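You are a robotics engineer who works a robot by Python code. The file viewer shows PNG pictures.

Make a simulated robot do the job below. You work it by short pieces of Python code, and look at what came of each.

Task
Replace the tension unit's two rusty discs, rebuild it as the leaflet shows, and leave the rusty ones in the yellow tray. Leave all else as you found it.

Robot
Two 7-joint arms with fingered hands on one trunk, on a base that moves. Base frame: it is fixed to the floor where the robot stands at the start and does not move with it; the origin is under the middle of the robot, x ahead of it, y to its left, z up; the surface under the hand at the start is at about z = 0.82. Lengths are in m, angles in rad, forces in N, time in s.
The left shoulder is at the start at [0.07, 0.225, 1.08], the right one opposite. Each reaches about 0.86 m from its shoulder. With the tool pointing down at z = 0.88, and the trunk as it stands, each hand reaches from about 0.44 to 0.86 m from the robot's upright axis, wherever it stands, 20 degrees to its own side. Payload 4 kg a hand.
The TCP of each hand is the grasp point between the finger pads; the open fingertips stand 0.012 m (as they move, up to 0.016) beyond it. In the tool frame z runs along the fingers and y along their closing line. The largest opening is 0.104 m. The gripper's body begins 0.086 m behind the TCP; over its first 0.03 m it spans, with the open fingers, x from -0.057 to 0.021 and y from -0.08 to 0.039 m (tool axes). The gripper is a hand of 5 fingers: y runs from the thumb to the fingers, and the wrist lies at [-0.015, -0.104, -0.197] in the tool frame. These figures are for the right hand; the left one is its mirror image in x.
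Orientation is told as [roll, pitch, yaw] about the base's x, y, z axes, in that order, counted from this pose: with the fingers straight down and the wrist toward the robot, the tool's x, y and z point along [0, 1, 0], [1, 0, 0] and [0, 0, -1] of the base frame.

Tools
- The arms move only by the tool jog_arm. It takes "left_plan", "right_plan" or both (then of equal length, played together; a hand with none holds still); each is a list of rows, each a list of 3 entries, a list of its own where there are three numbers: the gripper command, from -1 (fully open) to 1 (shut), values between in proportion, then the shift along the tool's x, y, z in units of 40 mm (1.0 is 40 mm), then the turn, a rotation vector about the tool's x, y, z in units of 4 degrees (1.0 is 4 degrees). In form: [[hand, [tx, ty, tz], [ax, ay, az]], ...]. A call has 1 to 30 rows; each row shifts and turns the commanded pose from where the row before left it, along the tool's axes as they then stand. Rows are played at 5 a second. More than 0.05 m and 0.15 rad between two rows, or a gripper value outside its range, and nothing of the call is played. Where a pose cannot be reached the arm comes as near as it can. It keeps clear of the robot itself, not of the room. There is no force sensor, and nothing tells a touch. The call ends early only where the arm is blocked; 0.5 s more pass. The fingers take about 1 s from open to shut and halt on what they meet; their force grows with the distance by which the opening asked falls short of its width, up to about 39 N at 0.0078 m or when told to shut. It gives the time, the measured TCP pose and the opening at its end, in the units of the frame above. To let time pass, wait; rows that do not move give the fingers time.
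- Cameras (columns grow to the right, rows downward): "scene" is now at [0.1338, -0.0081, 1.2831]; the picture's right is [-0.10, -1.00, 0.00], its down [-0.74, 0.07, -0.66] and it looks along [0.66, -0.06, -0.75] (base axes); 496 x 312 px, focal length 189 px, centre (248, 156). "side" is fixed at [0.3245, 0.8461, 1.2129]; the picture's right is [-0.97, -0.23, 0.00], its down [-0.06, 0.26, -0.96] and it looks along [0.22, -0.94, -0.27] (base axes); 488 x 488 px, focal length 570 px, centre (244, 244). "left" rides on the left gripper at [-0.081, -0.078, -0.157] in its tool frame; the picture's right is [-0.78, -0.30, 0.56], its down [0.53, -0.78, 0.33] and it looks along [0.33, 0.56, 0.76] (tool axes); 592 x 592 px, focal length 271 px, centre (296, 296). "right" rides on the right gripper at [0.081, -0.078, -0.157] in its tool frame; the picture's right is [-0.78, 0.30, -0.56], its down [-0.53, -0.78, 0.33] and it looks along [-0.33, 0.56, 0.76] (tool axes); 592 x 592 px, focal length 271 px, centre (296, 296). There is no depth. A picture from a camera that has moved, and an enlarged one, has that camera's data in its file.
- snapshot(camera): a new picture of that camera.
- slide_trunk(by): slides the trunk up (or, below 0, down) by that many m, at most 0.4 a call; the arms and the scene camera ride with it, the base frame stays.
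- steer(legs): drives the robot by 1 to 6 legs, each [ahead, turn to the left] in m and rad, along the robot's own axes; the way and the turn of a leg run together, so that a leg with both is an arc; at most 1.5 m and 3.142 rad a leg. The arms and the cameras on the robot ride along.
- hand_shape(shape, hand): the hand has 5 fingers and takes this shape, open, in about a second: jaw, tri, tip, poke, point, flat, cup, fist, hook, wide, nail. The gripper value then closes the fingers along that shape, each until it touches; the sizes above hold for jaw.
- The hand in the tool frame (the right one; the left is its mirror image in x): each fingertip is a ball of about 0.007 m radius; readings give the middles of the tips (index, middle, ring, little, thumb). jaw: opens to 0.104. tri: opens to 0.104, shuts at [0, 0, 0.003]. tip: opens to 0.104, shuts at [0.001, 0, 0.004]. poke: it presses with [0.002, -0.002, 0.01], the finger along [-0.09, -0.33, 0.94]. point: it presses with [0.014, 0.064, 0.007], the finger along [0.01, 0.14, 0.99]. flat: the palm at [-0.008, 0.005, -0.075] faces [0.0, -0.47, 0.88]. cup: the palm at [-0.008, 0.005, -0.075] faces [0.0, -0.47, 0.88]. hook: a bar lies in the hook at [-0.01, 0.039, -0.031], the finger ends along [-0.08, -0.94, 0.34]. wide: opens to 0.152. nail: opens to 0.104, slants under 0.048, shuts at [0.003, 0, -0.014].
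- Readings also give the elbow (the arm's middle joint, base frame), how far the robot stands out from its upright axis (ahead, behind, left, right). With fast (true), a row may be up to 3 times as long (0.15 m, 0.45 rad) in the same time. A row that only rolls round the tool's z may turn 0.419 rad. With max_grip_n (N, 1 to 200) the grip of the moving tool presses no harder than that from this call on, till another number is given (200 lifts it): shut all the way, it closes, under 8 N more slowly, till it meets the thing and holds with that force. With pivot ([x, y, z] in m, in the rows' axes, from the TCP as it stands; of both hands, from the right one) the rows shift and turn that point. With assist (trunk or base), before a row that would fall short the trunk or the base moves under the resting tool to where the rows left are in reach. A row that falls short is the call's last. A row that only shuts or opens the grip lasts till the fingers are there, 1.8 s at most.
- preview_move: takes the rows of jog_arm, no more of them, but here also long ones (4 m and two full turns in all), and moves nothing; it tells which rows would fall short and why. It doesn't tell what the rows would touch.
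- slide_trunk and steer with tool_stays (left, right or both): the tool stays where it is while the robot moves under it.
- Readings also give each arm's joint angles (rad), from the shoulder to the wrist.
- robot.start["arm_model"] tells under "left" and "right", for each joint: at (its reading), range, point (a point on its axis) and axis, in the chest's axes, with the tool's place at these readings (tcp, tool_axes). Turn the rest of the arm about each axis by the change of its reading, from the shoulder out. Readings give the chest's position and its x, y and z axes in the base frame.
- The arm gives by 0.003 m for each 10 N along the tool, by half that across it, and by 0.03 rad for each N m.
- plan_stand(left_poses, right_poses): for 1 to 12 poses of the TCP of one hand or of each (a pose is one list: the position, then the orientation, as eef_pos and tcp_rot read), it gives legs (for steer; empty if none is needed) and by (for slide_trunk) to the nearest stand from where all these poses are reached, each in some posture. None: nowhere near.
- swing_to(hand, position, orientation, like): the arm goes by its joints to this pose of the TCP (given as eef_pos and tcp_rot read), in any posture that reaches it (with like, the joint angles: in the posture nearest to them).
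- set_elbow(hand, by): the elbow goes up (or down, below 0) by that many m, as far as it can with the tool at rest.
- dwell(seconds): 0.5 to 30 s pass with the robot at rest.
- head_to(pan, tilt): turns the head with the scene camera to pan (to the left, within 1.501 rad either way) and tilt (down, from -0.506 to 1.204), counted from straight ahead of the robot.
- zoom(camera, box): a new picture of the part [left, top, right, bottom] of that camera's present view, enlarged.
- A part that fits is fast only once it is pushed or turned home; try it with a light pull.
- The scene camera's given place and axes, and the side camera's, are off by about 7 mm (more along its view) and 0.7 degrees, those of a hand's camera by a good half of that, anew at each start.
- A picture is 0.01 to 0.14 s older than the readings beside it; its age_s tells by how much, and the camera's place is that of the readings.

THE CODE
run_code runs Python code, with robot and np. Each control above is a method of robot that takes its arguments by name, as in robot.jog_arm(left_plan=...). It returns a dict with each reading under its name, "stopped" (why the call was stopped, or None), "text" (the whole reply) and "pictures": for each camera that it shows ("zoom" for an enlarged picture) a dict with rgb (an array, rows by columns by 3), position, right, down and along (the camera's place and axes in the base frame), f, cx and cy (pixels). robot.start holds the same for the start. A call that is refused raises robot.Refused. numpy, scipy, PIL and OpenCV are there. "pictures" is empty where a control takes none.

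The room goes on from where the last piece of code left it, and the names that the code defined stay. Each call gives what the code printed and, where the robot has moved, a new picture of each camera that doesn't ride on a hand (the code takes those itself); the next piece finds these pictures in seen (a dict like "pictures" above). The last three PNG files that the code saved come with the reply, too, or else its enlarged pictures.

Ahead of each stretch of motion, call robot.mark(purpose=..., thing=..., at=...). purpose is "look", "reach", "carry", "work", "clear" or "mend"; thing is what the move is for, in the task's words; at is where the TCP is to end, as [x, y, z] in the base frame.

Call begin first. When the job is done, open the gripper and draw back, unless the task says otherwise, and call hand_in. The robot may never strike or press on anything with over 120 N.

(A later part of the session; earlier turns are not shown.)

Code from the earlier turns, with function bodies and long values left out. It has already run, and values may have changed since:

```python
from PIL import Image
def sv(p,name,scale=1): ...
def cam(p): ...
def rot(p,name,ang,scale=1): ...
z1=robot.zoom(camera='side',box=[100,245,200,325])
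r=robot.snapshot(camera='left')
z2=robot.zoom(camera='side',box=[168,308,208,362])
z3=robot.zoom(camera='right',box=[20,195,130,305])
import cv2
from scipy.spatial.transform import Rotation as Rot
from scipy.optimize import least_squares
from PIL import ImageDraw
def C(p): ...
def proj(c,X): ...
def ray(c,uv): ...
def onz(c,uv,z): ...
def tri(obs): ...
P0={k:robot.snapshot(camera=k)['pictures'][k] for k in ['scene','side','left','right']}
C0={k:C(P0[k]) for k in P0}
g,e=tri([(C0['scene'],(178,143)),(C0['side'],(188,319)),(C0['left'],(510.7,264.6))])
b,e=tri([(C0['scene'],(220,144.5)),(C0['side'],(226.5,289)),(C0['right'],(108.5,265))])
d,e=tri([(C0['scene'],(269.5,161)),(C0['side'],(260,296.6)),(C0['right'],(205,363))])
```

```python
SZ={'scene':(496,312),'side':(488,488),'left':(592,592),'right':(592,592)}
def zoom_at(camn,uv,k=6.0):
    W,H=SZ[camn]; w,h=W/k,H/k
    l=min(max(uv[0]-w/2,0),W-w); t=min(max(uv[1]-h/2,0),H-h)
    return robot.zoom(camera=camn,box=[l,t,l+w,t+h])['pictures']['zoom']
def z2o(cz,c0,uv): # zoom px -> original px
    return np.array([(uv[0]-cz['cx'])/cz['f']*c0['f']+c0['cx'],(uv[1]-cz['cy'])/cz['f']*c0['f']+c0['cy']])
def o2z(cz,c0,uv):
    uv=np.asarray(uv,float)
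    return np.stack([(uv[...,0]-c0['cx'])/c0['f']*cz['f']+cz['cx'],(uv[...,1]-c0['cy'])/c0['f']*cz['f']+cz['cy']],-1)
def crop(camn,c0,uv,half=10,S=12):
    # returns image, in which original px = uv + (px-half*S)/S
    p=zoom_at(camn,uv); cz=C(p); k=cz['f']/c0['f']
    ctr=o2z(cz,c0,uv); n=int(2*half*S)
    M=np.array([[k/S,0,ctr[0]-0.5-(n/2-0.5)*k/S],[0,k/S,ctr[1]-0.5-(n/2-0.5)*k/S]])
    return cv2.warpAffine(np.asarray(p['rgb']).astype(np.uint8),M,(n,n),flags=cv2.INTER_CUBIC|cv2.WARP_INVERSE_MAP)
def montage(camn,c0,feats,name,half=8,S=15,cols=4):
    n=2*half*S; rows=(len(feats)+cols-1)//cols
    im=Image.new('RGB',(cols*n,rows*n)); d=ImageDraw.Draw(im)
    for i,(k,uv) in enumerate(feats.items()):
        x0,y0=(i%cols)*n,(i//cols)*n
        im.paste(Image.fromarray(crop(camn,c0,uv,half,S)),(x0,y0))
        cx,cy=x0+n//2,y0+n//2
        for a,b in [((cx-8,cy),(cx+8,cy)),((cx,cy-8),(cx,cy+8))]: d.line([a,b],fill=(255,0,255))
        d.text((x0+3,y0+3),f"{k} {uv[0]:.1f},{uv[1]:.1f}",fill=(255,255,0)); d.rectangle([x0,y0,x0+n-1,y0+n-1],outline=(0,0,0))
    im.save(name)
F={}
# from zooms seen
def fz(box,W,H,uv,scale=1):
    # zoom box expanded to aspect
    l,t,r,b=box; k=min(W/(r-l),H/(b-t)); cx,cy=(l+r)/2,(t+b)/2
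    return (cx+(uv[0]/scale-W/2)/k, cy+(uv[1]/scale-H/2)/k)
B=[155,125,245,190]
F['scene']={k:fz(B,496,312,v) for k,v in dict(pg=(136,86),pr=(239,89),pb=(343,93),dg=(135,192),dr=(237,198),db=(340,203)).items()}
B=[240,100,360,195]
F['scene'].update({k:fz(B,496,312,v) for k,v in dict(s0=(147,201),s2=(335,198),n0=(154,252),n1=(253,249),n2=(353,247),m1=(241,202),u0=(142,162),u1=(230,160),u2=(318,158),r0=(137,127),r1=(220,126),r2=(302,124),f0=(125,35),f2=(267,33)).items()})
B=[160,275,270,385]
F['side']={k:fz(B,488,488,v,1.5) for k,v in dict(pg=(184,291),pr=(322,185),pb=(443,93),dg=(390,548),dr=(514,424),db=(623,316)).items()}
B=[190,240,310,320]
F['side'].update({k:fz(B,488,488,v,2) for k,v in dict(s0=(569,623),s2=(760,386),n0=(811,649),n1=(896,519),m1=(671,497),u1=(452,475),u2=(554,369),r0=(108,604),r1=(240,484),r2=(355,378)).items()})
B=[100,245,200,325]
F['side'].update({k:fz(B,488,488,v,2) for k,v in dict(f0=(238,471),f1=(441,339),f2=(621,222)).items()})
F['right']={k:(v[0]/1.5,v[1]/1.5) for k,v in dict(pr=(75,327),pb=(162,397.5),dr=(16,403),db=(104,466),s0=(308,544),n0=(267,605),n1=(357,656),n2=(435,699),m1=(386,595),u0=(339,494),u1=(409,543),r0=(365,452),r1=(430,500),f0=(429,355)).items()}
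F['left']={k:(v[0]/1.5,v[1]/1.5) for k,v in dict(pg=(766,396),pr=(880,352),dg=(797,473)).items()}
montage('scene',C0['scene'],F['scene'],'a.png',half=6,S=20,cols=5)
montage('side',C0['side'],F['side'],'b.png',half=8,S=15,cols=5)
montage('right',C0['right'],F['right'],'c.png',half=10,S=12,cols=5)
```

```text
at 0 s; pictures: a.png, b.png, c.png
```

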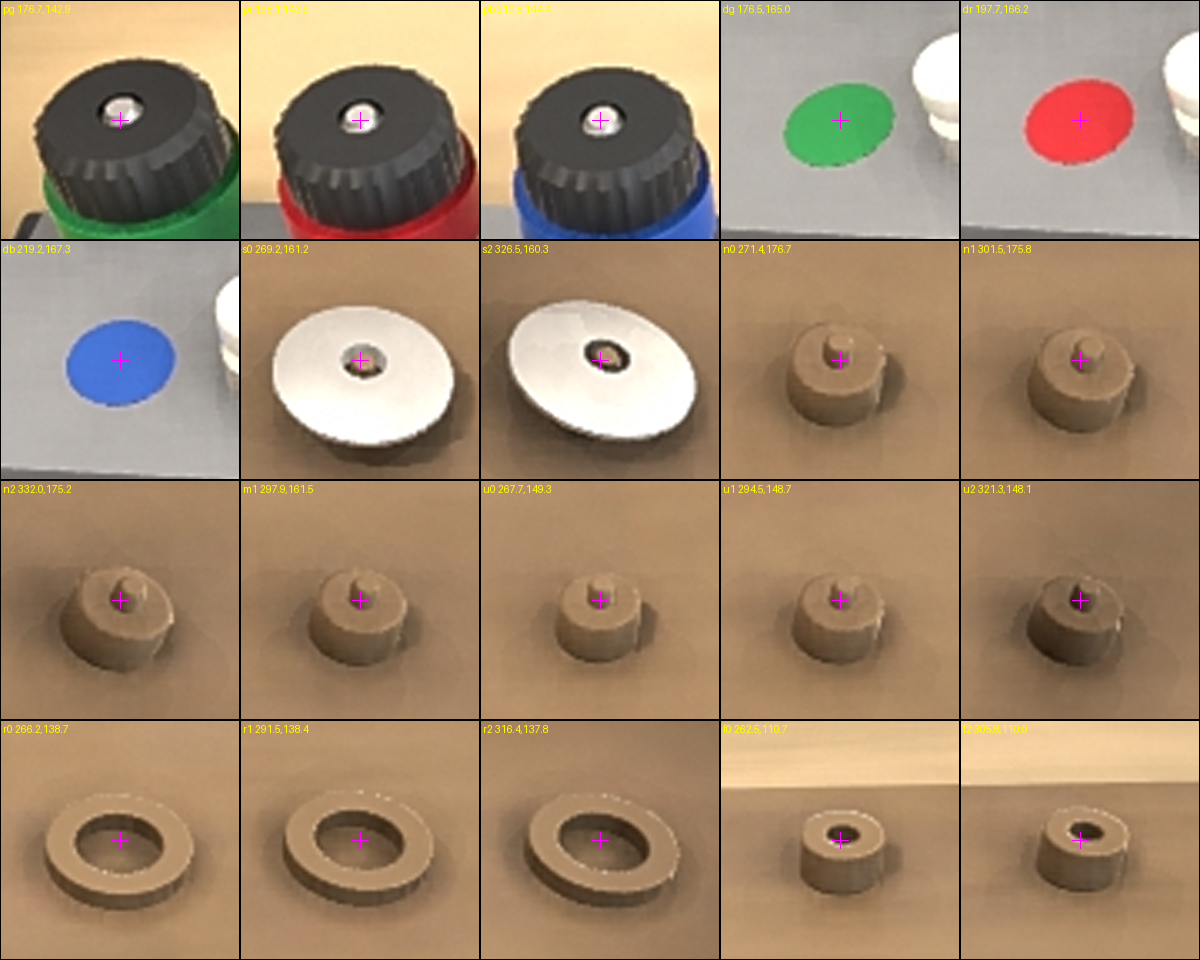

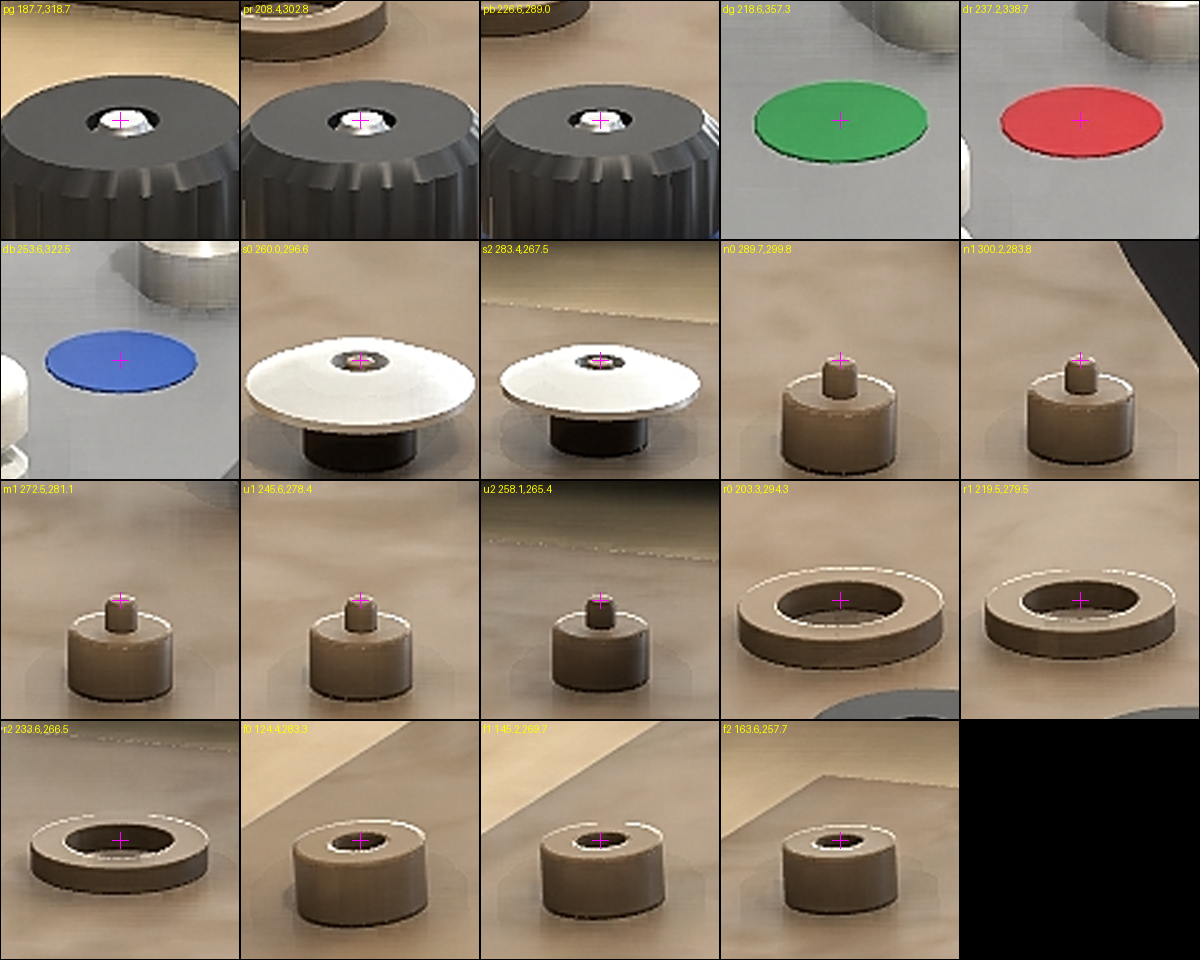

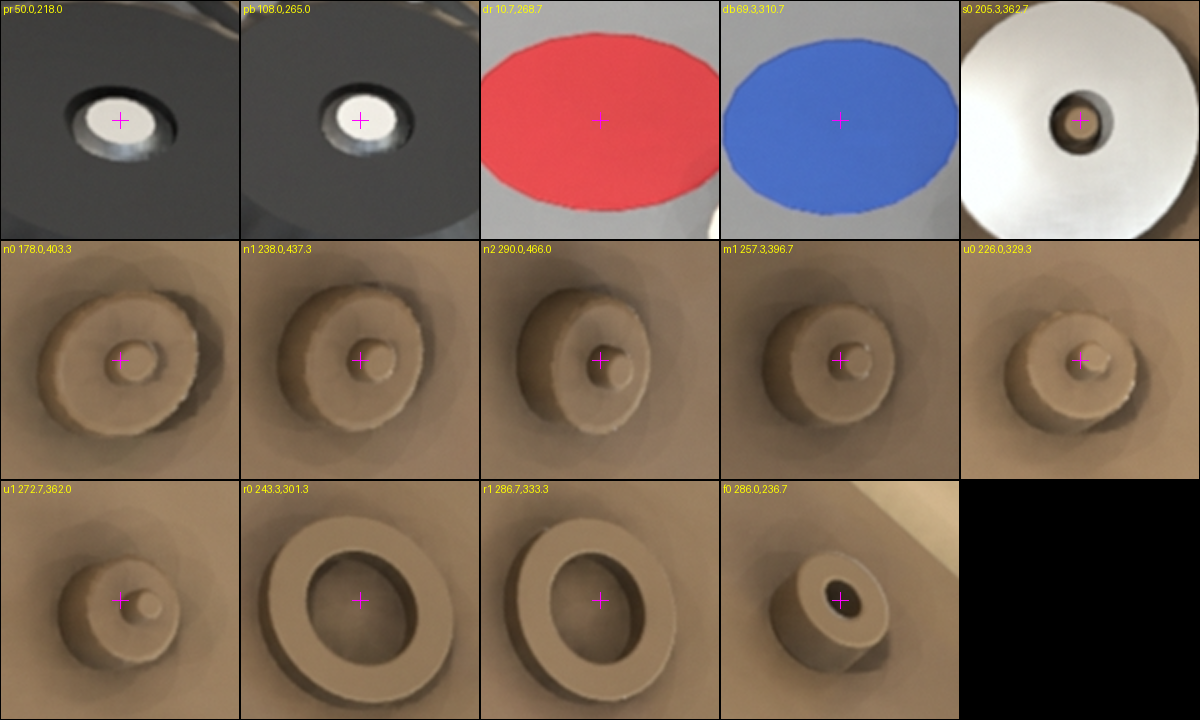

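```python
def upd(cn,S,offs):
    for k,o in offs.items(): F[cn][k]=(F[cn][k][0]+o[0]/S,F[cn][k][1]+o[1]/S)
upd('scene',20,dict(pg=(1,-12),pr=(1,-5),pb=(3,-3),dg=(-1,4),dr=(-1,2),db=(1,3),s0=(5,0),s2=(8,-5),n0=(-1,-14),n1=(9,-13),n2=(11,-14),m1=(4,-15),u0=(1,-15),u1=(4,-15),u2=(7,-14),r0=(-1,3),r1=(-1,0),r2=(4,1),f0=(3,-6),f2=(6,-9)))
upd('side',15,dict(pg=(3,-4),pr=(2,-3),pb=(1,-3),dg=(1,1),dr=(2,1),db=(1,1),s0=(1,-1),s2=(0,-1),n0=(0,1),n1=(1,0),m1=(1,-1),u1=(1,-1),u2=(1,-1),r0=(0,4),r1=(1,1),r2=(0,1),f0=(-1,2),f1=(2,0),f2=(0,1)))
upd('right',12,dict(pr=(1,0),pb=(6,-3),dr=(1,2),db=(0,7),s0=(1,3),n0=(17,0),n1=(19,0),n2=(20,10),m1=(18,1),u0=(15,-3),u1=(29,5),r0=(2,8),r1=(-3,8),f0=(3,-2)))
G={'left':dict(F['left'],bFL=(812/1.5,113/1.5),lBL=(647/1.5,208/1.5),uFL=(695/1.5,412/1.5),uNL=(748/1.5,516/1.5),gg=(837/1.5,457/1.5)),
'scene':dict(bFL=(248.4,108),bNL=(251,187),bNR=(354.5,185),bFR=(318,107),lBL=(210.7,106.5),uNL=(162.5,171.5),uNR=(231,175),uFR=(234,150.5),gg=(182.5,163),gr=(204.5,164),gb=(226.3,165)),
'side':dict(bFL=(94.5,297.3),bNL=(299.6,320.7),bFR=(165,253.4),uNL=(221,372),uNR=(273,316),gg=(225.3,340.5),gr=(243.3,323.7),gb=(259,308.6)),
'right':dict(bFL=(400/1.5,315/1.5),bNL=(171/1.5,606/1.5),bNR=(465/1.5,757/1.5),lBL=(305/1.5,214/1.5),uNR=(124/1.5,523/1.5),uFR=(229/1.5,430/1.5),gr=(44/1.5,418/1.5),gb=(132/1.5,482/1.5))}
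GG={**{'L'+k:v for k,v in G['left'].items()}}
montage('left',C0['left'],G['left'],'a.png',half=12,S=10,cols=4)
montage('right',C0['right'],G['right'],'b.png',half=12,S=10,cols=4)
montage('scene',C0['scene'],G['scene'],'c.png',half=6,S=20,cols=4)
montage('side',C0['side'],G['side'],'d.png',half=8,S=15,cols=4)
im=Image.new('RGB',(960,960)); im.paste(Image.open('a.png'),(0,0)); im.paste(Image.open('b.png'),(0,480)); im.save('e.png')
```

```text
at 0 s; pictures: c.png, d.png, e.png
```

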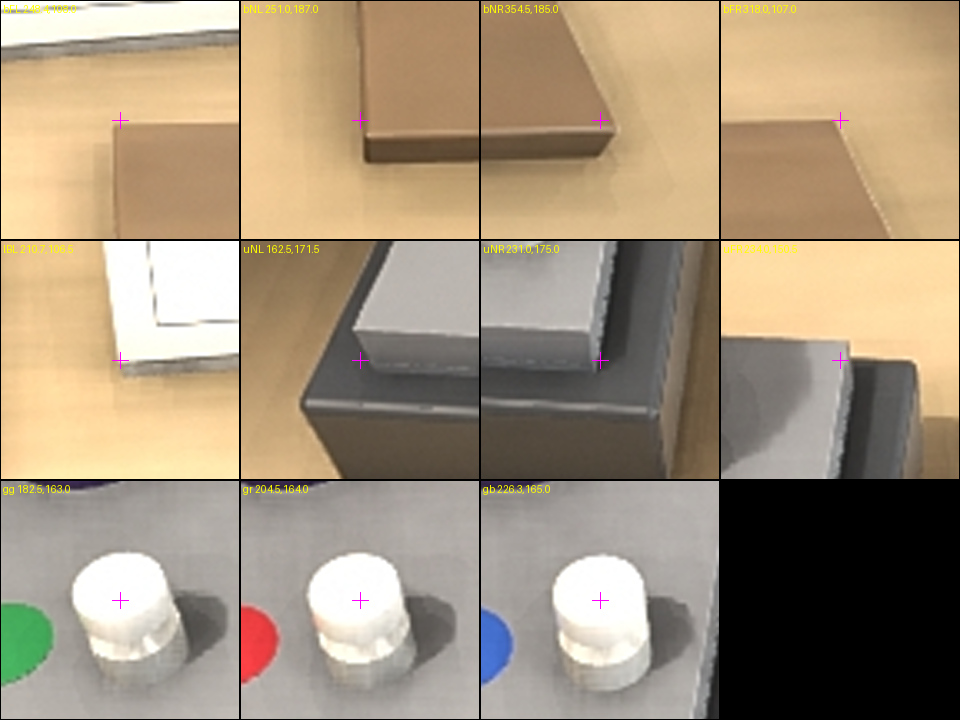

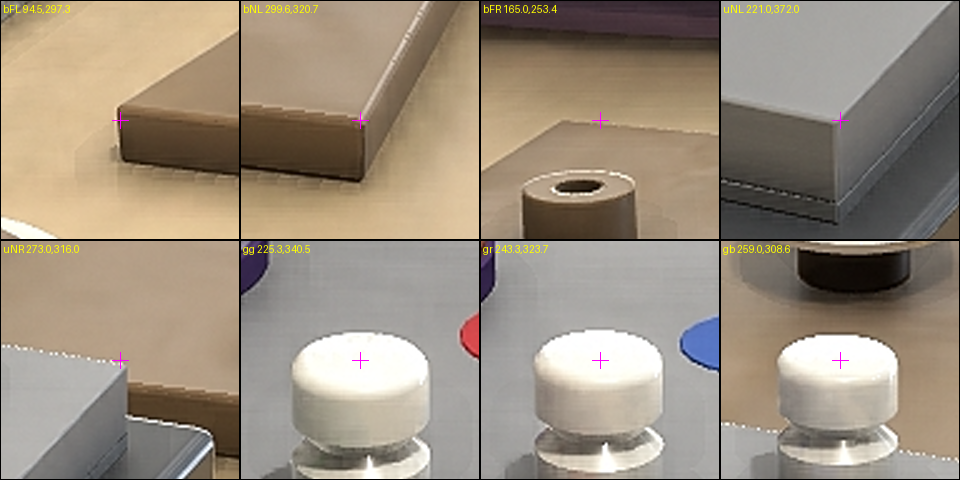

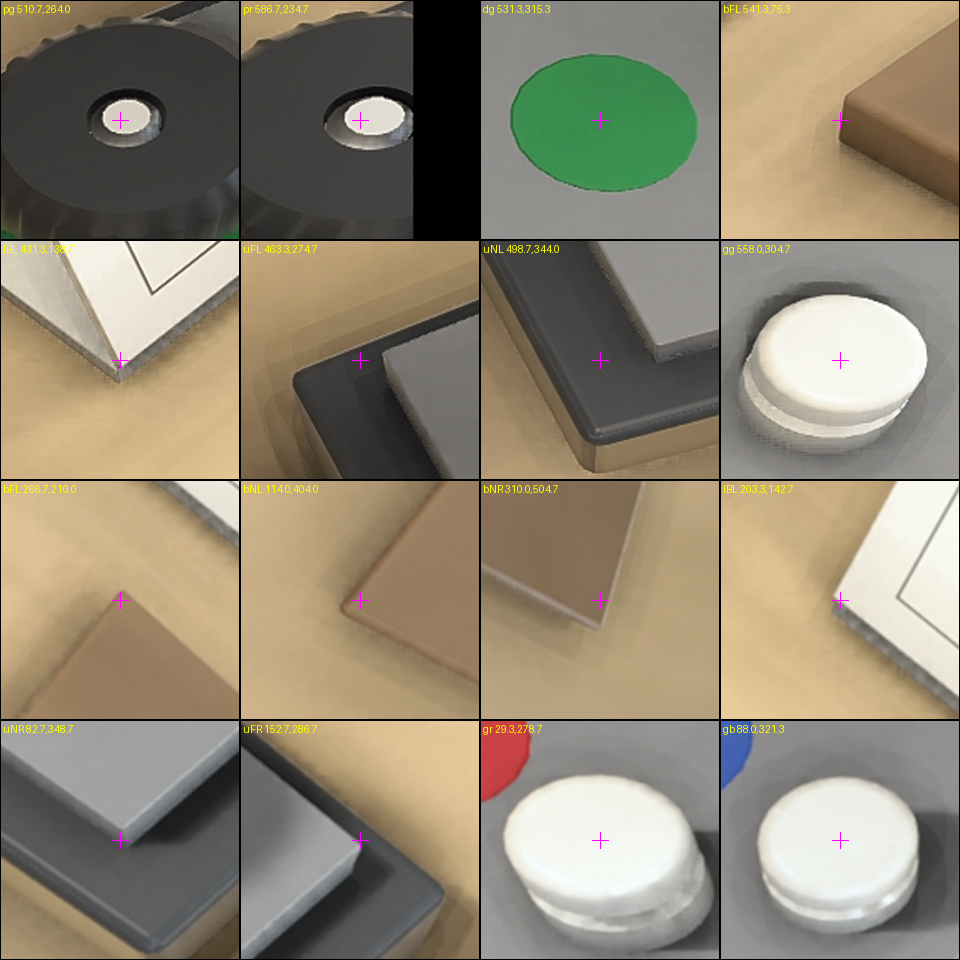

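```python
def add(cn,S,offs):
    for k,o in offs.items(): F[cn][k]=(G[cn][k][0]+o[0]/S,G[cn][k][1]+o[1]/S)
add('scene',20,dict(bFL=(-7,4),bNL=(4,15),bNR=(16,10),bFR=(-4,0),lBL=(0,2),uNL=(-6,-30),uNR=(-8,-29),uFR=(10,-18)))
add('side',15,dict(bFL=(-2,-15),bNL=(3,-1),bFR=(-37,0),uNL=(-4,2),uNR=(7,4)))
add('left',10,dict(pg=(6,-3),pr=(15,-5),dg=(4,3),bFL=(3,-26),lBL=(1,8),uFL=(23,-5),uNL=(56,-13)))
add('right',10,dict(bFL=(2,-11),bNL=(-17,7),bNR=(1,28),lBL=(-7,-2),uNR=(1,-7),uFR=(1,6)))
F['left'].pop('uFL')
names=sorted({k for c in F for k in F[c]})
cams=['scene','side','left','right']
def adj(c,d):
    R=Rot.from_rotvec(d[3:6]).as_matrix()
    return dict(c,pos=c['pos']+d[:3],R=c['R']@R.T)
X0={}
for k in names:
    o=[(C0[c],F[c][k]) for c in cams if k in F[c]]
    if len(o)>1: X0[k]=tri(o)[0]
names=list(X0)
sig={'scene':(0.005,0.008),'side':(0.005,0.008),'left':(0.003,0.005),'right':(0.003,0.005)}
def res(x):
    r=[];X=dict(zip(names,x[24:].reshape(-1,3)))
    for i,c in enumerate(cams):
        d=x[6*i:6*i+6]; cc=adj(C0[c],d)
        for k in names:
            if k in F[c]: r+=list((proj(cc,X[k])-F[c][k])/0.15)
        r+=list(d[:3]/sig[c][0])+list(d[3:]/sig[c][1])
    for grp in [['pg','pr','pb'],['dg','dr','db'],['s0','s2','n0','n1','n2','m1','u0','u1','u2'],['r0','r1','r2'],['f0','f2'],['bFL','bNL','bNR','bFR'],['uNL','uNR','uFR']]:
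        z=np.array([X[k][2] for k in grp]); r+=list((z-z.mean())/0.0002)
    return np.array(r)
s=least_squares(res,np.r_[np.zeros(24),np.concatenate([X0[k] for k in names])],loss='soft_l1')
print(s.cost,len(s.fun)); print(np.round(s.x[:24].reshape(4,6),4))
X=dict(zip(names,s.x[24:].reshape(-1,3)))
CA={c:adj(C0[c],s.x[6*i:6*i+6]) for i,c in enumerate(cams)}
for k in names: print(k,np.round(X[k],4),{c:np.round(proj(CA[c],X[k])-F[c][k],2).tolist() for c in cams if k in F[c]})
```

```text
10.829256143474431 205
[[ 0.0028 -0.0061  0.0037  0.0034 -0.0118 -0.0097]
 [-0.0026  0.0009  0.0013 -0.0007 -0.0055 -0.0056]
 [-0.0007 -0.0006  0.0009 -0.0009 -0.0033 -0.0024]
 [ 0.0006  0.002  -0.004  -0.0041  0.0038  0.0036]]
bFL [ 0.8299 -0.0869  0.8248] {'scene': [-0.0, -0.06], 'side': [0.02, 0.04], 'left': [0.01, 0.0], 'right': [0.01, -0.02]}
bFR [ 0.8045 -0.3862  0.8248] {'scene': [-0.02, -0.02], 'side': [0.01, -0.02]}
bNL [ 0.4311 -0.0532  0.8248] {'scene': [0.07, -0.02], 'side': [-0.12, 0.04], 'right': [-0.03, 0.05]}
bNR [ 0.4058 -0.3521  0.8248] {'scene': [-0.04, -0.04], 'right': [0.01, 0.02]}
db [0.4928 0.0346 0.8531] {'scene': [-0.02, 0.03], 'side': [0.05, 0.0], 'right': [0.02, -0.03]}
dg [0.5154 0.1609 0.8531] {'scene': [0.07, 0.04], 'side': [0.05, -0.04], 'left': [-0.05, -0.01]}
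dr [0.5041 0.0979 0.8531] {'scene': [0.01, 0.01], 'side': [0.05, 0.03], 'right': [0.01, -0.03]}
f0 [ 0.7934 -0.144   0.8339] {'scene': [-0.02, -0.03], 'side': [-0.02, -0.05], 'right': [-0.03, 0.04]}
f2 [ 0.7781 -0.3239  0.834 ] {'scene': [0.02, 0.01], 'side': [-0.01, 0.02]}
lBL [0.8645 0.0732 0.8217] {'scene': [0.01, 0.02], 'left': [-0.01, -0.02], 'right': [-0.01, 0.01]}
m1 [ 0.5059 -0.2101  0.837 ] {'scene': [0.06, -0.04], 'side': [0.04, 0.0], 'right': [-0.02, -0.03]}
n0 [ 0.4577 -0.1155  0.837 ] {'scene': [-0.0, -0.26], 'side': [-0.05, -0.02], 'right': [-0.03, 0.06]}
n1 [ 0.4501 -0.2053  0.837 ] {'scene': [-0.04, -0.04], 'side': [0.01, -0.01], 'right': [0.01, 0.01]}
n2 [ 0.4423 -0.2953  0.837 ] {'scene': [-0.01, 0.02], 'right': [0.01, -0.0]}
pb [0.5383 0.0264 0.9032] {'scene': [-0.02, 0.03], 'side': [-0.07, -0.05], 'right': [-0.01, 0.03]}
pg [0.5608 0.1529 0.9032] {'scene': [-0.04, -0.03], 'side': [-0.01, 0.03], 'left': [0.02, -0.0]}
pr [0.5497 0.0896 0.9032] {'scene': [0.03, -0.04], 'side': [-0.04, -0.02], 'left': [-0.01, -0.0], 'right': [-0.02, 0.05]}
r0 [ 0.6256 -0.1299  0.8287] {'scene': [0.02, 0.05], 'side': [0.02, -0.01], 'right': [0.0, -0.03]}
r1 [ 0.6179 -0.2198  0.8287] {'scene': [-0.01, 0.05], 'side': [-0.01, -0.02], 'right': [0.0, -0.01]}
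r2 [ 0.6104 -0.31    0.8287] {'scene': [0.01, 0.1], 'side': [-0.04, -0.02]}
s0 [ 0.5135 -0.1203  0.8371] {'scene': [-0.04, 0.07], 'side': [-0.0, 0.04], 'right': [0.03, -0.0]}
s2 [ 0.4985 -0.3007  0.837 ] {'scene': [0.03, 0.01], 'side': [-0.02, 0.06]}
u0 [ 0.5694 -0.1251  0.837 ] {'scene': [0.04, -0.07], 'right': [-0.03, 0.01]}
u1 [ 0.5618 -0.2149  0.837 ] {'scene': [0.05, 0.02], 'side': [0.06, 0.02], 'right': [0.0, -0.07]}
u2 [ 0.5543 -0.3048  0.837 ] {'scene': [-0.01, 0.04], 'side': [-0.01, -0.04]}
uFR [ 0.5615 -0.0144  0.8527] {'scene': [-0.03, -0.02], 'right': [0.0, 0.01]}
uNL [0.5021 0.2    0.8527] {'scene': [-0.05, -0.03], 'side': [-0.05, -0.0], 'left': [0.04, 0.02]}
uNR [0.4667 0.0025 0.8528] {'scene': [-0.06, 0.1], 'side': [0.16, 0.01], 'right': [0.05, -0.08]}
at 0 s; pictures: none, as the robot has not moved
```

```python
def zc(p,ca): # zoom pic with adjusted pose
    c=C(p); c['pos']=ca['pos']; c['R']=ca['R']; return c
def circ(ctr,r,n=90):
    a=np.linspace(0,2*np.pi,n); return np.c_[ctr[0]+r*np.cos(a),ctr[1]+r*np.sin(a),np.full(n,ctr[2])]
def overlay(p,c,curves,name,scale=2,pts=()):
    im=Image.fromarray(np.asarray(p['rgb']).astype(np.uint8)); im=im.resize((int(im.width*scale),int(im.height*scale)),Image.BICUBIC); d=ImageDraw.Draw(im)
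    for cu in curves:
        uv=proj(c,cu)*scale
        for q in uv: d.ellipse([q[0]-1.3,q[1]-1.3,q[0]+0.3,q[1]+0.3],fill=(0,255,255))
    for X_ in pts:
        q=proj(c,X_)*scale; d.line([q[0]-7,q[1],q[0]+6,q[1]],fill=(255,0,255)); d.line([q[0],q[1]-7,q[0],q[1]+6],fill=(255,0,255))
    im.save(name)
pz=z2['pictures']['zoom']; cz=zc(pz,CA['side'])
def front_z(c,ctr,r,v): # z at which the circle's nearest edge has image row v
    from scipy.optimize import brentq
    return brentq(lambda z:proj(c,circ([ctr[0],ctr[1],z],r,360))[:,1].max()-v,0.7,1.0)
g=X['pg']; dep=lambda c,P:(P-c['pos'])@c['R'][2]
for nm,w,z in [('knob',342,0.896),('ktop',290,0.903),('cap',380,0.885),('spring',180,0.872),('disc',366,0.866),('felt',390,0.855),('hole',87,.903),('posttop',52,.903)]:
    print(nm,w/2/cz['f']*dep(cz,np.array([g[0],g[1],z])))
for nm,r,v in [('ktop',.011,252),('kchamf',.013,284),('kbot',.013,402),('captop',.0145,416),('capbot',.0145,539),('springbot',.007,684),('udtop',.014,731),('udbot',.014,746),('ldtop',.014,811),('ldbot',.014,826),('ftop',.015,829),('fbot',.015,879)]:
    print(nm,round(front_z(cz,g,r,v/2),4))
p=zoom_at('side',(260,297),12); c=zc(p,CA['side'])
s0=X['s0']
overlay(p,c,[circ([s0[0],s0[1],z],r) for z,r in [(0.8248,.007),(0.833,.014),(0.837,.003)]],'a.png')
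p=zoom_at('side',(208,322),9); c=zc(p,CA['side']); overlay(p,c,[],'b.png')
p=zoom_at('side',(289,303),24); c=zc(p,CA['side']); n0=X['n0'];overlay(p,c,[circ([n0[0],n0[1],z],r) for z,r in [(0.8248,.007),(0.833,.007),(0.837,.002)]],'c.png')
```

```text
knob 0.026183263063541323
ktop 0.02214899423331434
cap 0.029202034420337798
spring 0.01389385280637604
disc 0.028308371291310946
felt 0.030277059941426845
hole 0.006644698269994302
posttop 0.003971543793559813
ktop 0.9028
kchamf 0.9011
kbot 0.8915
captop 0.891
capbot 0.8809
springbot 0.8653
udtop 0.8648
udbot 0.8635
ldtop 0.8581
ldbot 0.8569
ftop 0.8571
fbot 0.8529
at 0 s; pictures: a.png, b.png, c.png
```

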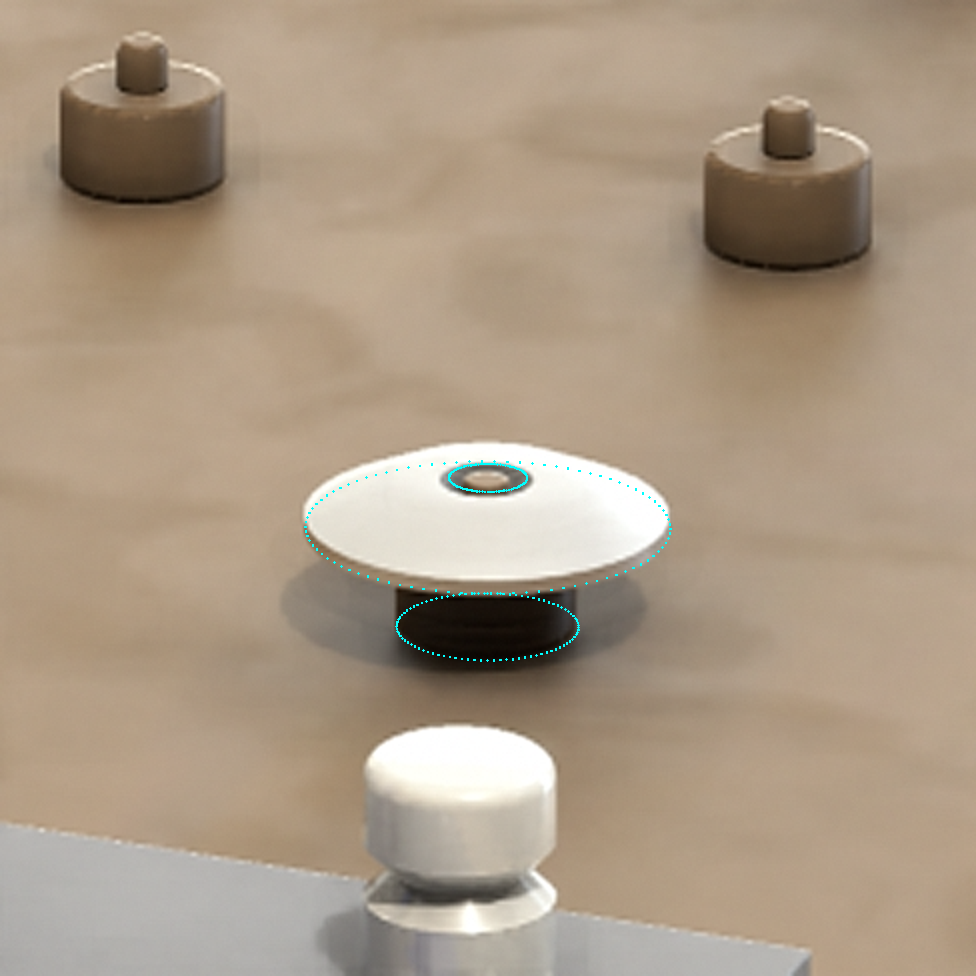

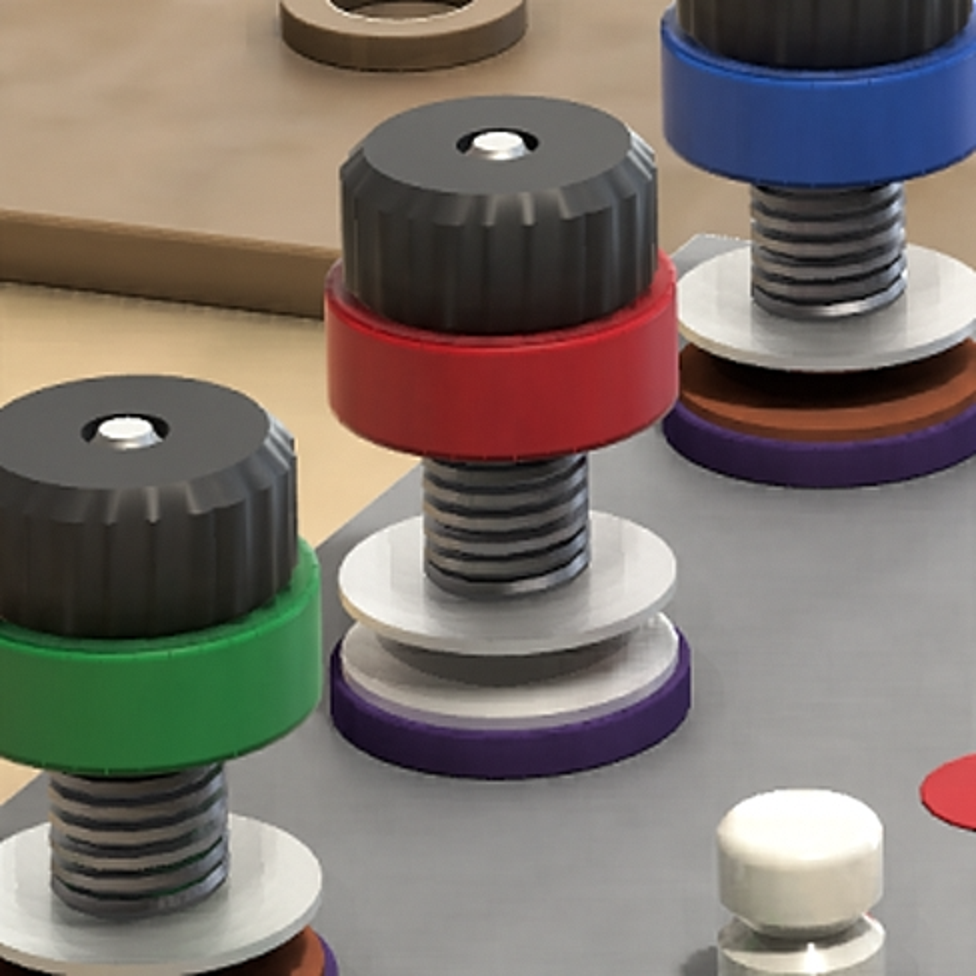

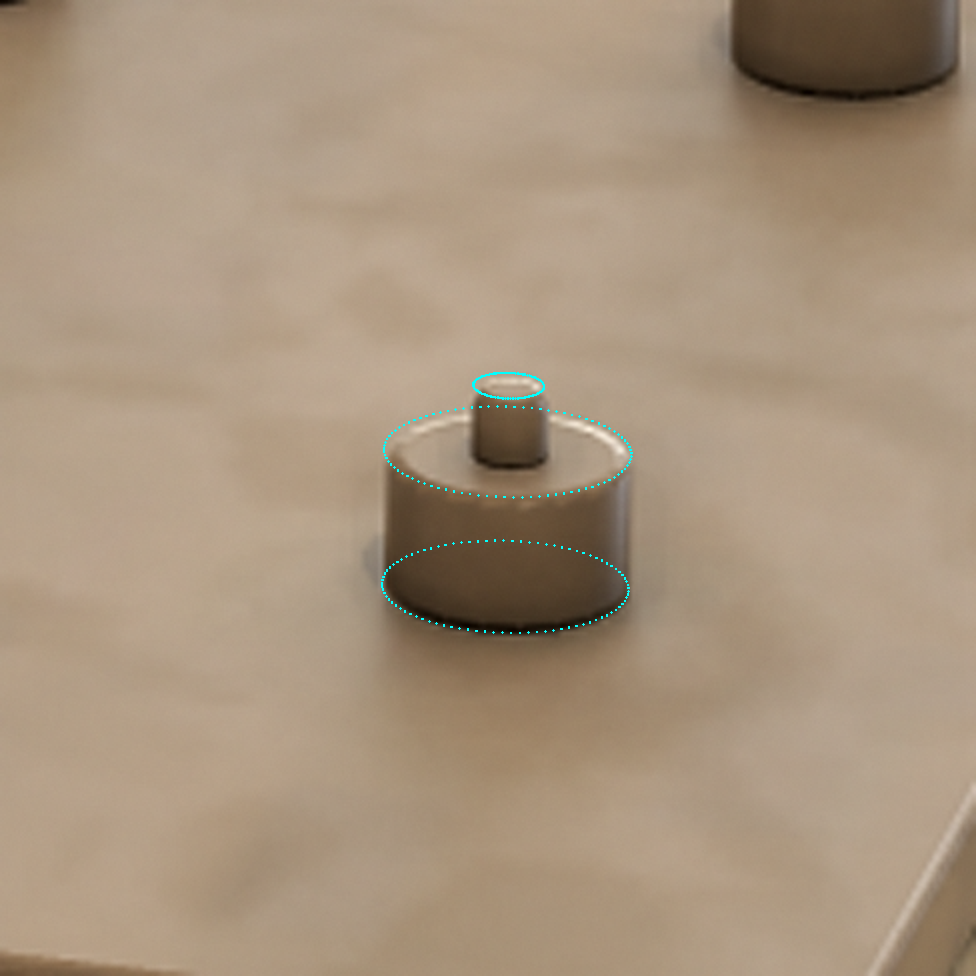

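```python
R0=np.array([[0,1,0],[1,0,0],[0,0,-1.]]).T
def Rof(rpy): return Rot.from_euler('xyz',rpy).as_matrix()@R0
def rpyof(R): return Rot.from_matrix(R@R0.T).as_euler('xyz')
def Ryaw(deg): return Rof([0,0,np.radians(deg)])
def gv(op): return float(np.clip(1-op/0.052,-1,1))
last=robot.start
CMD={h:dict(p=np.array(last[h+'_eef_pos'],float),R=Rof(last[h+'_tcp_rot']),g=-1.0) for h in ['left','right']}
def rows_from(p,R,poses):
    rows=[]
    for q,Q,g in poses:
        t=R.T@(np.asarray(q)-p)/0.04; a=np.degrees(Rot.from_matrix(R.T@Q).as_rotvec())/4
        rows.append([float(g),[float(v) for v in t],[float(v) for v in a]]); p,R=np.asarray(q,float),Q
    return rows
def prev(h,poses):
    r=robot.preview_move(**{h+'_plan':rows_from(CMD[h]['p'],CMD[h]['R'],poses)}); return r['text']
for nm in ['pb','pg']:
    P=X[nm]+[0,0,-0.002]
    for sgn in [1,-1]:
        poses=[(P+[0,0,.06],Ryaw(0),0),(P,Ryaw(0),0)]+[(P,Ryaw(sgn*a),0) for a in range(15,181,15)]
        print(nm,sgn,prev('right',poses))
```

```text
pb 1 every row is in reach
right fingertips at the last pose, as now bent (base frame): [[0.48, 0.021, 0.899], [0.479, 0.038, 0.898], [0.479, 0.055, 0.902], [0.481, 0.07, 0.921], [0.597, 0.027, 0.9]]
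pb -1 right hand would fall short: row 11, 12, 13, 14 (row 11: the arm would meet the robot's body; short by 0.0 m and 0.175 rad; another posture of the arm reaches the last pose; with assist the robot looks for a place from which the rows are in reach)
right fingertips at the last pose, as now bent (base frame): [[0.48, 0.021, 0.899], [0.479, 0.038, 0.898], [0.479, 0.055, 0.902], [0.481, 0.07, 0.921], [0.597, 0.027, 0.9]]
pg 1 right hand would fall short: row 11, 12, 13, 14 (row 11: joint 2 at its end (1 is at the shoulder); short by 0.001 m and 0.157 rad; no clear posture reaches the last pose from here; it does with the base 0.2 m ahead and 0.0 to the left; with assist the robot looks for a place from which the rows are in reach)
right fingertips at the last pose, as now bent (base frame): [[0.503, 0.147, 0.899], [0.502, 0.164, 0.898], [0.502, 0.181, 0.902], [0.504, 0.196, 0.921], [0.62, 0.153, 0.9]]
pg -1 right hand would fall short: row 5, 6, 7, 8, 9, 10, 11, 12, 13, 14 (row 5: the arm would meet the robot's body; short by 0.0 m and 0.105 rad; no clear posture reaches the last pose from here; it does with the base 0.2 m ahead and 0.0 to the left; with assist the robot looks for a place from which the rows are in reach)
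right fingertips at the last pose, as now bent (base frame): [[0.503, 0.147, 0.899], [0.502, 0.164, 0.898], [0.502, 0.181, 0.902], [0.504, 0.196, 0.921], [0.62, 0.153, 0.9]]
at 0 s; pictures: scene, side
```

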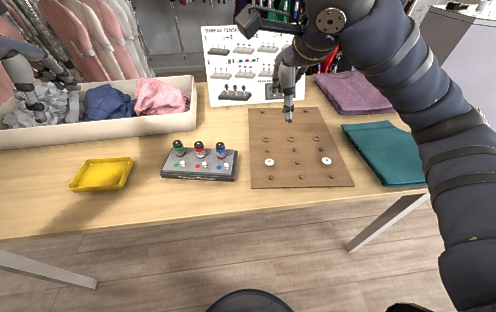

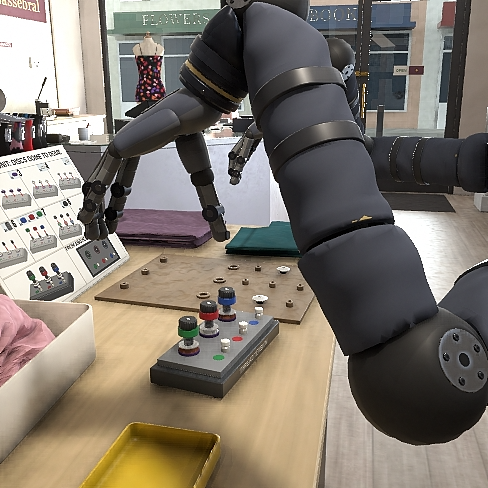

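```python
from scipy.spatial.transform import Slerp
LOG=[]
def state(r,h='right'):
    return np.array(r[h+'_eef_pos'],float),Rof(r[h+'_tcp_rot'])
def show(r,h='right'):
    p,R=state(r,h)
    print(f"t={r['time']} stop={r['stopped']} {h} p={np.round(p,4)} rpy={np.round(np.degrees(r[h+'_tcp_rot']),2)} open={r[h+'_opening']} dp(mm)={np.round((p-CMD[h]['p'])*1000,1)} dR(deg)={np.round(np.degrees(Rot.from_matrix(R@CMD[h]['R'].T).as_rotvec()),2)}")
    print('   tips',r[h+'_fingertips'][0],r[h+'_fingertips'][4],'q',r[h+'_joint angles'],'elbow',r[h+'_elbow'],'chest',r['chest position'])
def path(p0,R0_,g0,wps,vmax=0.2,acc=0.5,blend=0.02,wmax=35,vend=None,dt=0.2):
    # wps: list of (pos,R or None,grip or None); smooth corners, ease in/out
    P=[np.array(p0,float)];Rs=[R0_];Gs=[g0]
    for w in wps:
        P.append(np.array(w[0],float));Rs.append(w[1] if len(w)>1 and w[1] is not None else Rs[-1]);Gs.append(w[2] if len(w)>2 and w[2] is not None else Gs[-1])
    L=[max(np.linalg.norm(P[i+1]-P[i]),np.degrees(Rot.from_matrix(Rs[i].T@Rs[i+1]).magnitude())/wmax*vmax,1e-5) for i in range(len(P)-1)]
    S=np.r_[0,np.cumsum(L)];P=np.array(P)
    sl=Slerp(S,Rot.from_matrix(np.array(Rs)))
    lin=lambda s:np.array([np.interp(s,S,P[:,k]) for k in range(3)])
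    def pos(s):
        for i in range(1,len(S)-1):
            b=min(blend,L[i-1]/2,L[i]/2)
            if abs(s-S[i])<b:
                u=(s-S[i]+b)/(2*b); return (1-u)**2*lin(S[i]-b)+2*u*(1-u)*P[i]+u*u*lin(S[i]+b)
        return lin(s)
    T=S[-1]; ss=np.linspace(0,T,2001); mid=(ss[1:]+ss[:-1])/2
    v=np.minimum(vmax,np.minimum(np.sqrt(2*acc*mid),np.sqrt(2*acc*(T-mid))))
    tt=np.r_[0,np.cumsum(np.diff(ss)/v)]; n=max(1,int(np.ceil(tt[-1]/dt)))
    out=[]
    for k in range(1,n+1):
        s=min(np.interp(tt[-1]*k/n,tt,ss),T); out.append((pos(s),sl(s).as_matrix(),float(np.interp(s,S,Gs))))
    return out
def play(poses,h='right',quiet=False,**kw):
    global last
    for i in range(0,len(poses),30):
        ch=poses[i:i+30]
        r=robot.jog_arm(**{h+'_plan':rows_from(CMD[h]['p'],CMD[h]['R'],ch)},**kw)
        CMD[h].update(p=np.array(ch[-1][0],float),R=ch[-1][1],g=ch[-1][2]); last=r
        LOG.append((r['time'],h,CMD[h]['p'].copy(),CMD[h]['R'].copy(),r))
        if r['stopped']: print('STOPPED',r['text']); break
    if not quiet: show(r,h)
    return r
def mk(wps,h='right',**k): return path(CMD[h]['p'],CMD[h]['R'],CMD[h]['g'],wps,**k)
def go(wps,h='right',jk={},**k): return play(mk(wps,h,**k),h,**jk)
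PB=X['pb'].copy();PG=X['pg'].copy()
robot.mark(purpose='reach',thing="blue post's knob",at=[float(PB[0]),float(PB[1]),0.901])
r=robot.hand_shape(shape='tip',hand='right'); print(r['text'])
r=go([([PB[0],PB[1],0.945],Ryaw(10),gv(0.046))]); print(r['text'])
```

```text
time: 0.9
left_eef_pos: [0.5173, 0.3365, 1.0808]
left_tcp_rot: [-0.001, 0.001, -0.001]
left_opening: 0.1036
left_shape: jaw
left_fingertips: [[-0.0063, 0.0583, 0.0032], [0.0112, 0.0586, 0.0043], [0.0286, 0.06, -0.0001], [0.0429, 0.0569, -0.0195], [0.0, -0.0585, 0.0016]]
left_joint angles: [1.227, 0.873, -0.367, 1.861, 1.072, -2.011, 0.508]
left_elbow: [0.2822, 0.4747, 1.0259]
right_eef_pos: [0.4972, -0.129, 1.0542]
right_tcp_rot: [-0.001, 0.0, 0.001]
right_opening: 0.1032
right_shape: tip
right_fingertips: [[-0.0003, 0.0584, 0.0032], [-0.0096, -0.0044, -0.0421], [-0.0245, -0.008, -0.0501], [-0.0365, -0.009, -0.0551], [-0.0003, -0.059, 0.0019]]
right_joint angles: [1.487, 0.578, -0.871, 2.023, 1.094, -2.011, 1.121]
right_elbow: [0.3544, -0.3917, 1.0713]
trunk travel left (down, up): [-0.575, 0.365]
robot x, y, heading: [0.0021, 0.0014, 0.003]
stands out: [0.593, 0.27, 0.553, 0.469]
chest position: [0.0001, -0.0006, 1.0802]
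chest axes: [[1.0, 0.0, -0.0001], [0.0, 1.0, -0.0001], [0.0001, 0.0001, 1.0]]
head pan, tilt: [-0.098, 0.845]
t=2.8 stop=None right p=[0.5382 0.0259 0.9451] rpy=[0.   0.   9.85] open=0.0422 dp(mm)=[-0.1 -0.5  0.1] dR(deg)=[ 0.    0.   -0.15]
   tips [0.0012, 0.0228, 0.0031] [0.0009, -0.0266, 0.002] q [1.527, 0.302, -1.328, 1.787, 0.956, -1.602, 1.223] elbow [0.3926, -0.3052, 1.0679] chest [-0.0007, -0.0005, 1.0803]
time: 2.8
left_eef_pos: [0.5175, 0.3365, 1.0807]
left_tcp_rot: [-0.001, 0.001, -0.001]
left_opening: 0.1036
left_shape: jaw
left_fingertips: [[-0.0063, 0.0583, 0.0032], [0.0112, 0.0586, 0.0043], [0.0286, 0.06, -0.0001], [0.0429, 0.0569, -0.0195], [0.0, -0.0585, 0.0016]]
left_joint angles: [1.225, 0.873, -0.367, 1.861, 1.072, -2.009, 0.508]
left_elbow: [0.2819, 0.4713, 1.0279]
right_eef_pos: [0.5382, 0.0259, 0.9451]
right_tcp_rot: [0.0, 0.0, 0.172]
right_opening: 0.0422
right_shape: tip
right_fingertips: [[0.0012, 0.0228, 0.0031], [-0.0091, -0.0036, -0.0476], [-0.0246, -0.0077, -0.0562], [-0.0361, -0.0074, -0.0611], [0.0009, -0.0266, 0.002]]
right_joint angles: [1.527, 0.302, -1.328, 1.787, 0.956, -1.602, 1.223]
right_elbow: [0.3926, -0.3052, 1.0679]
right joints allow a turn about the tool's z of: [2.094, -2.618]
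trunk travel left (down, up): [-0.575, 0.365]
robot x, y, heading: [0.0021, 0.0014, 0.003]
stands out: [0.593, 0.27, 0.554, 0.367]
chest position: [-0.0007, -0.0005, 1.0803]
chest axes: [[1.0, -0.0001, -0.0002], [0.0001, 1.0, -0.0001], [0.0002, 0.0001, 1.0]]
head pan, tilt: [-0.098, 0.845]
at 3 s; pictures: scene, side
```

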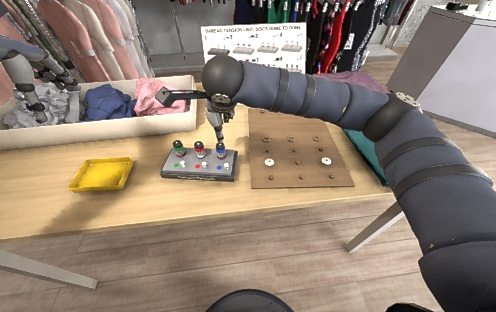

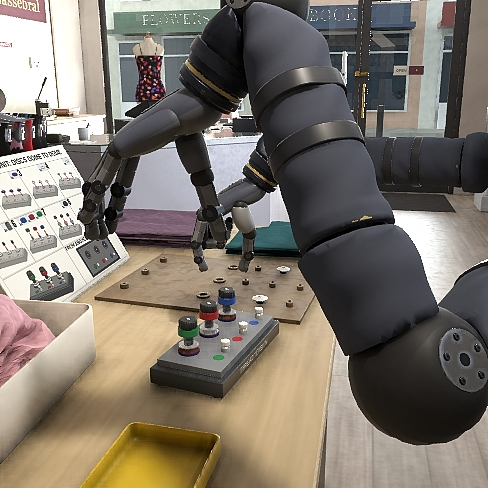

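```python
def snap(c): 
    r=robot.snapshot(camera=c); return r['pictures'][c]
pr1=snap('right'); sv(pr1,'a.png',1.5)
p=zoom_at('side',(224,262),5); c=zc(p,CA['side']); pp,RR=state(last)
tips=[pp+RR@np.array(last['right_fingertips'][i]) for i in (0,4)]
overlay(p,c,[],'b.png',pts=tips+[pp,PB])
p=zoom_at('scene',(220,142),6); c=zc(p,CA['scene']); overlay(p,c,[],'c.png',pts=tips+[pp,PB])
r=robot.snapshot(camera='side'); print(r.keys(), r['text'])
```

```text
dict_keys(['stopped', 'text', 'taken', 'pictures']) taken
at 3 s; pictures: a.png, b.png, c.png
```

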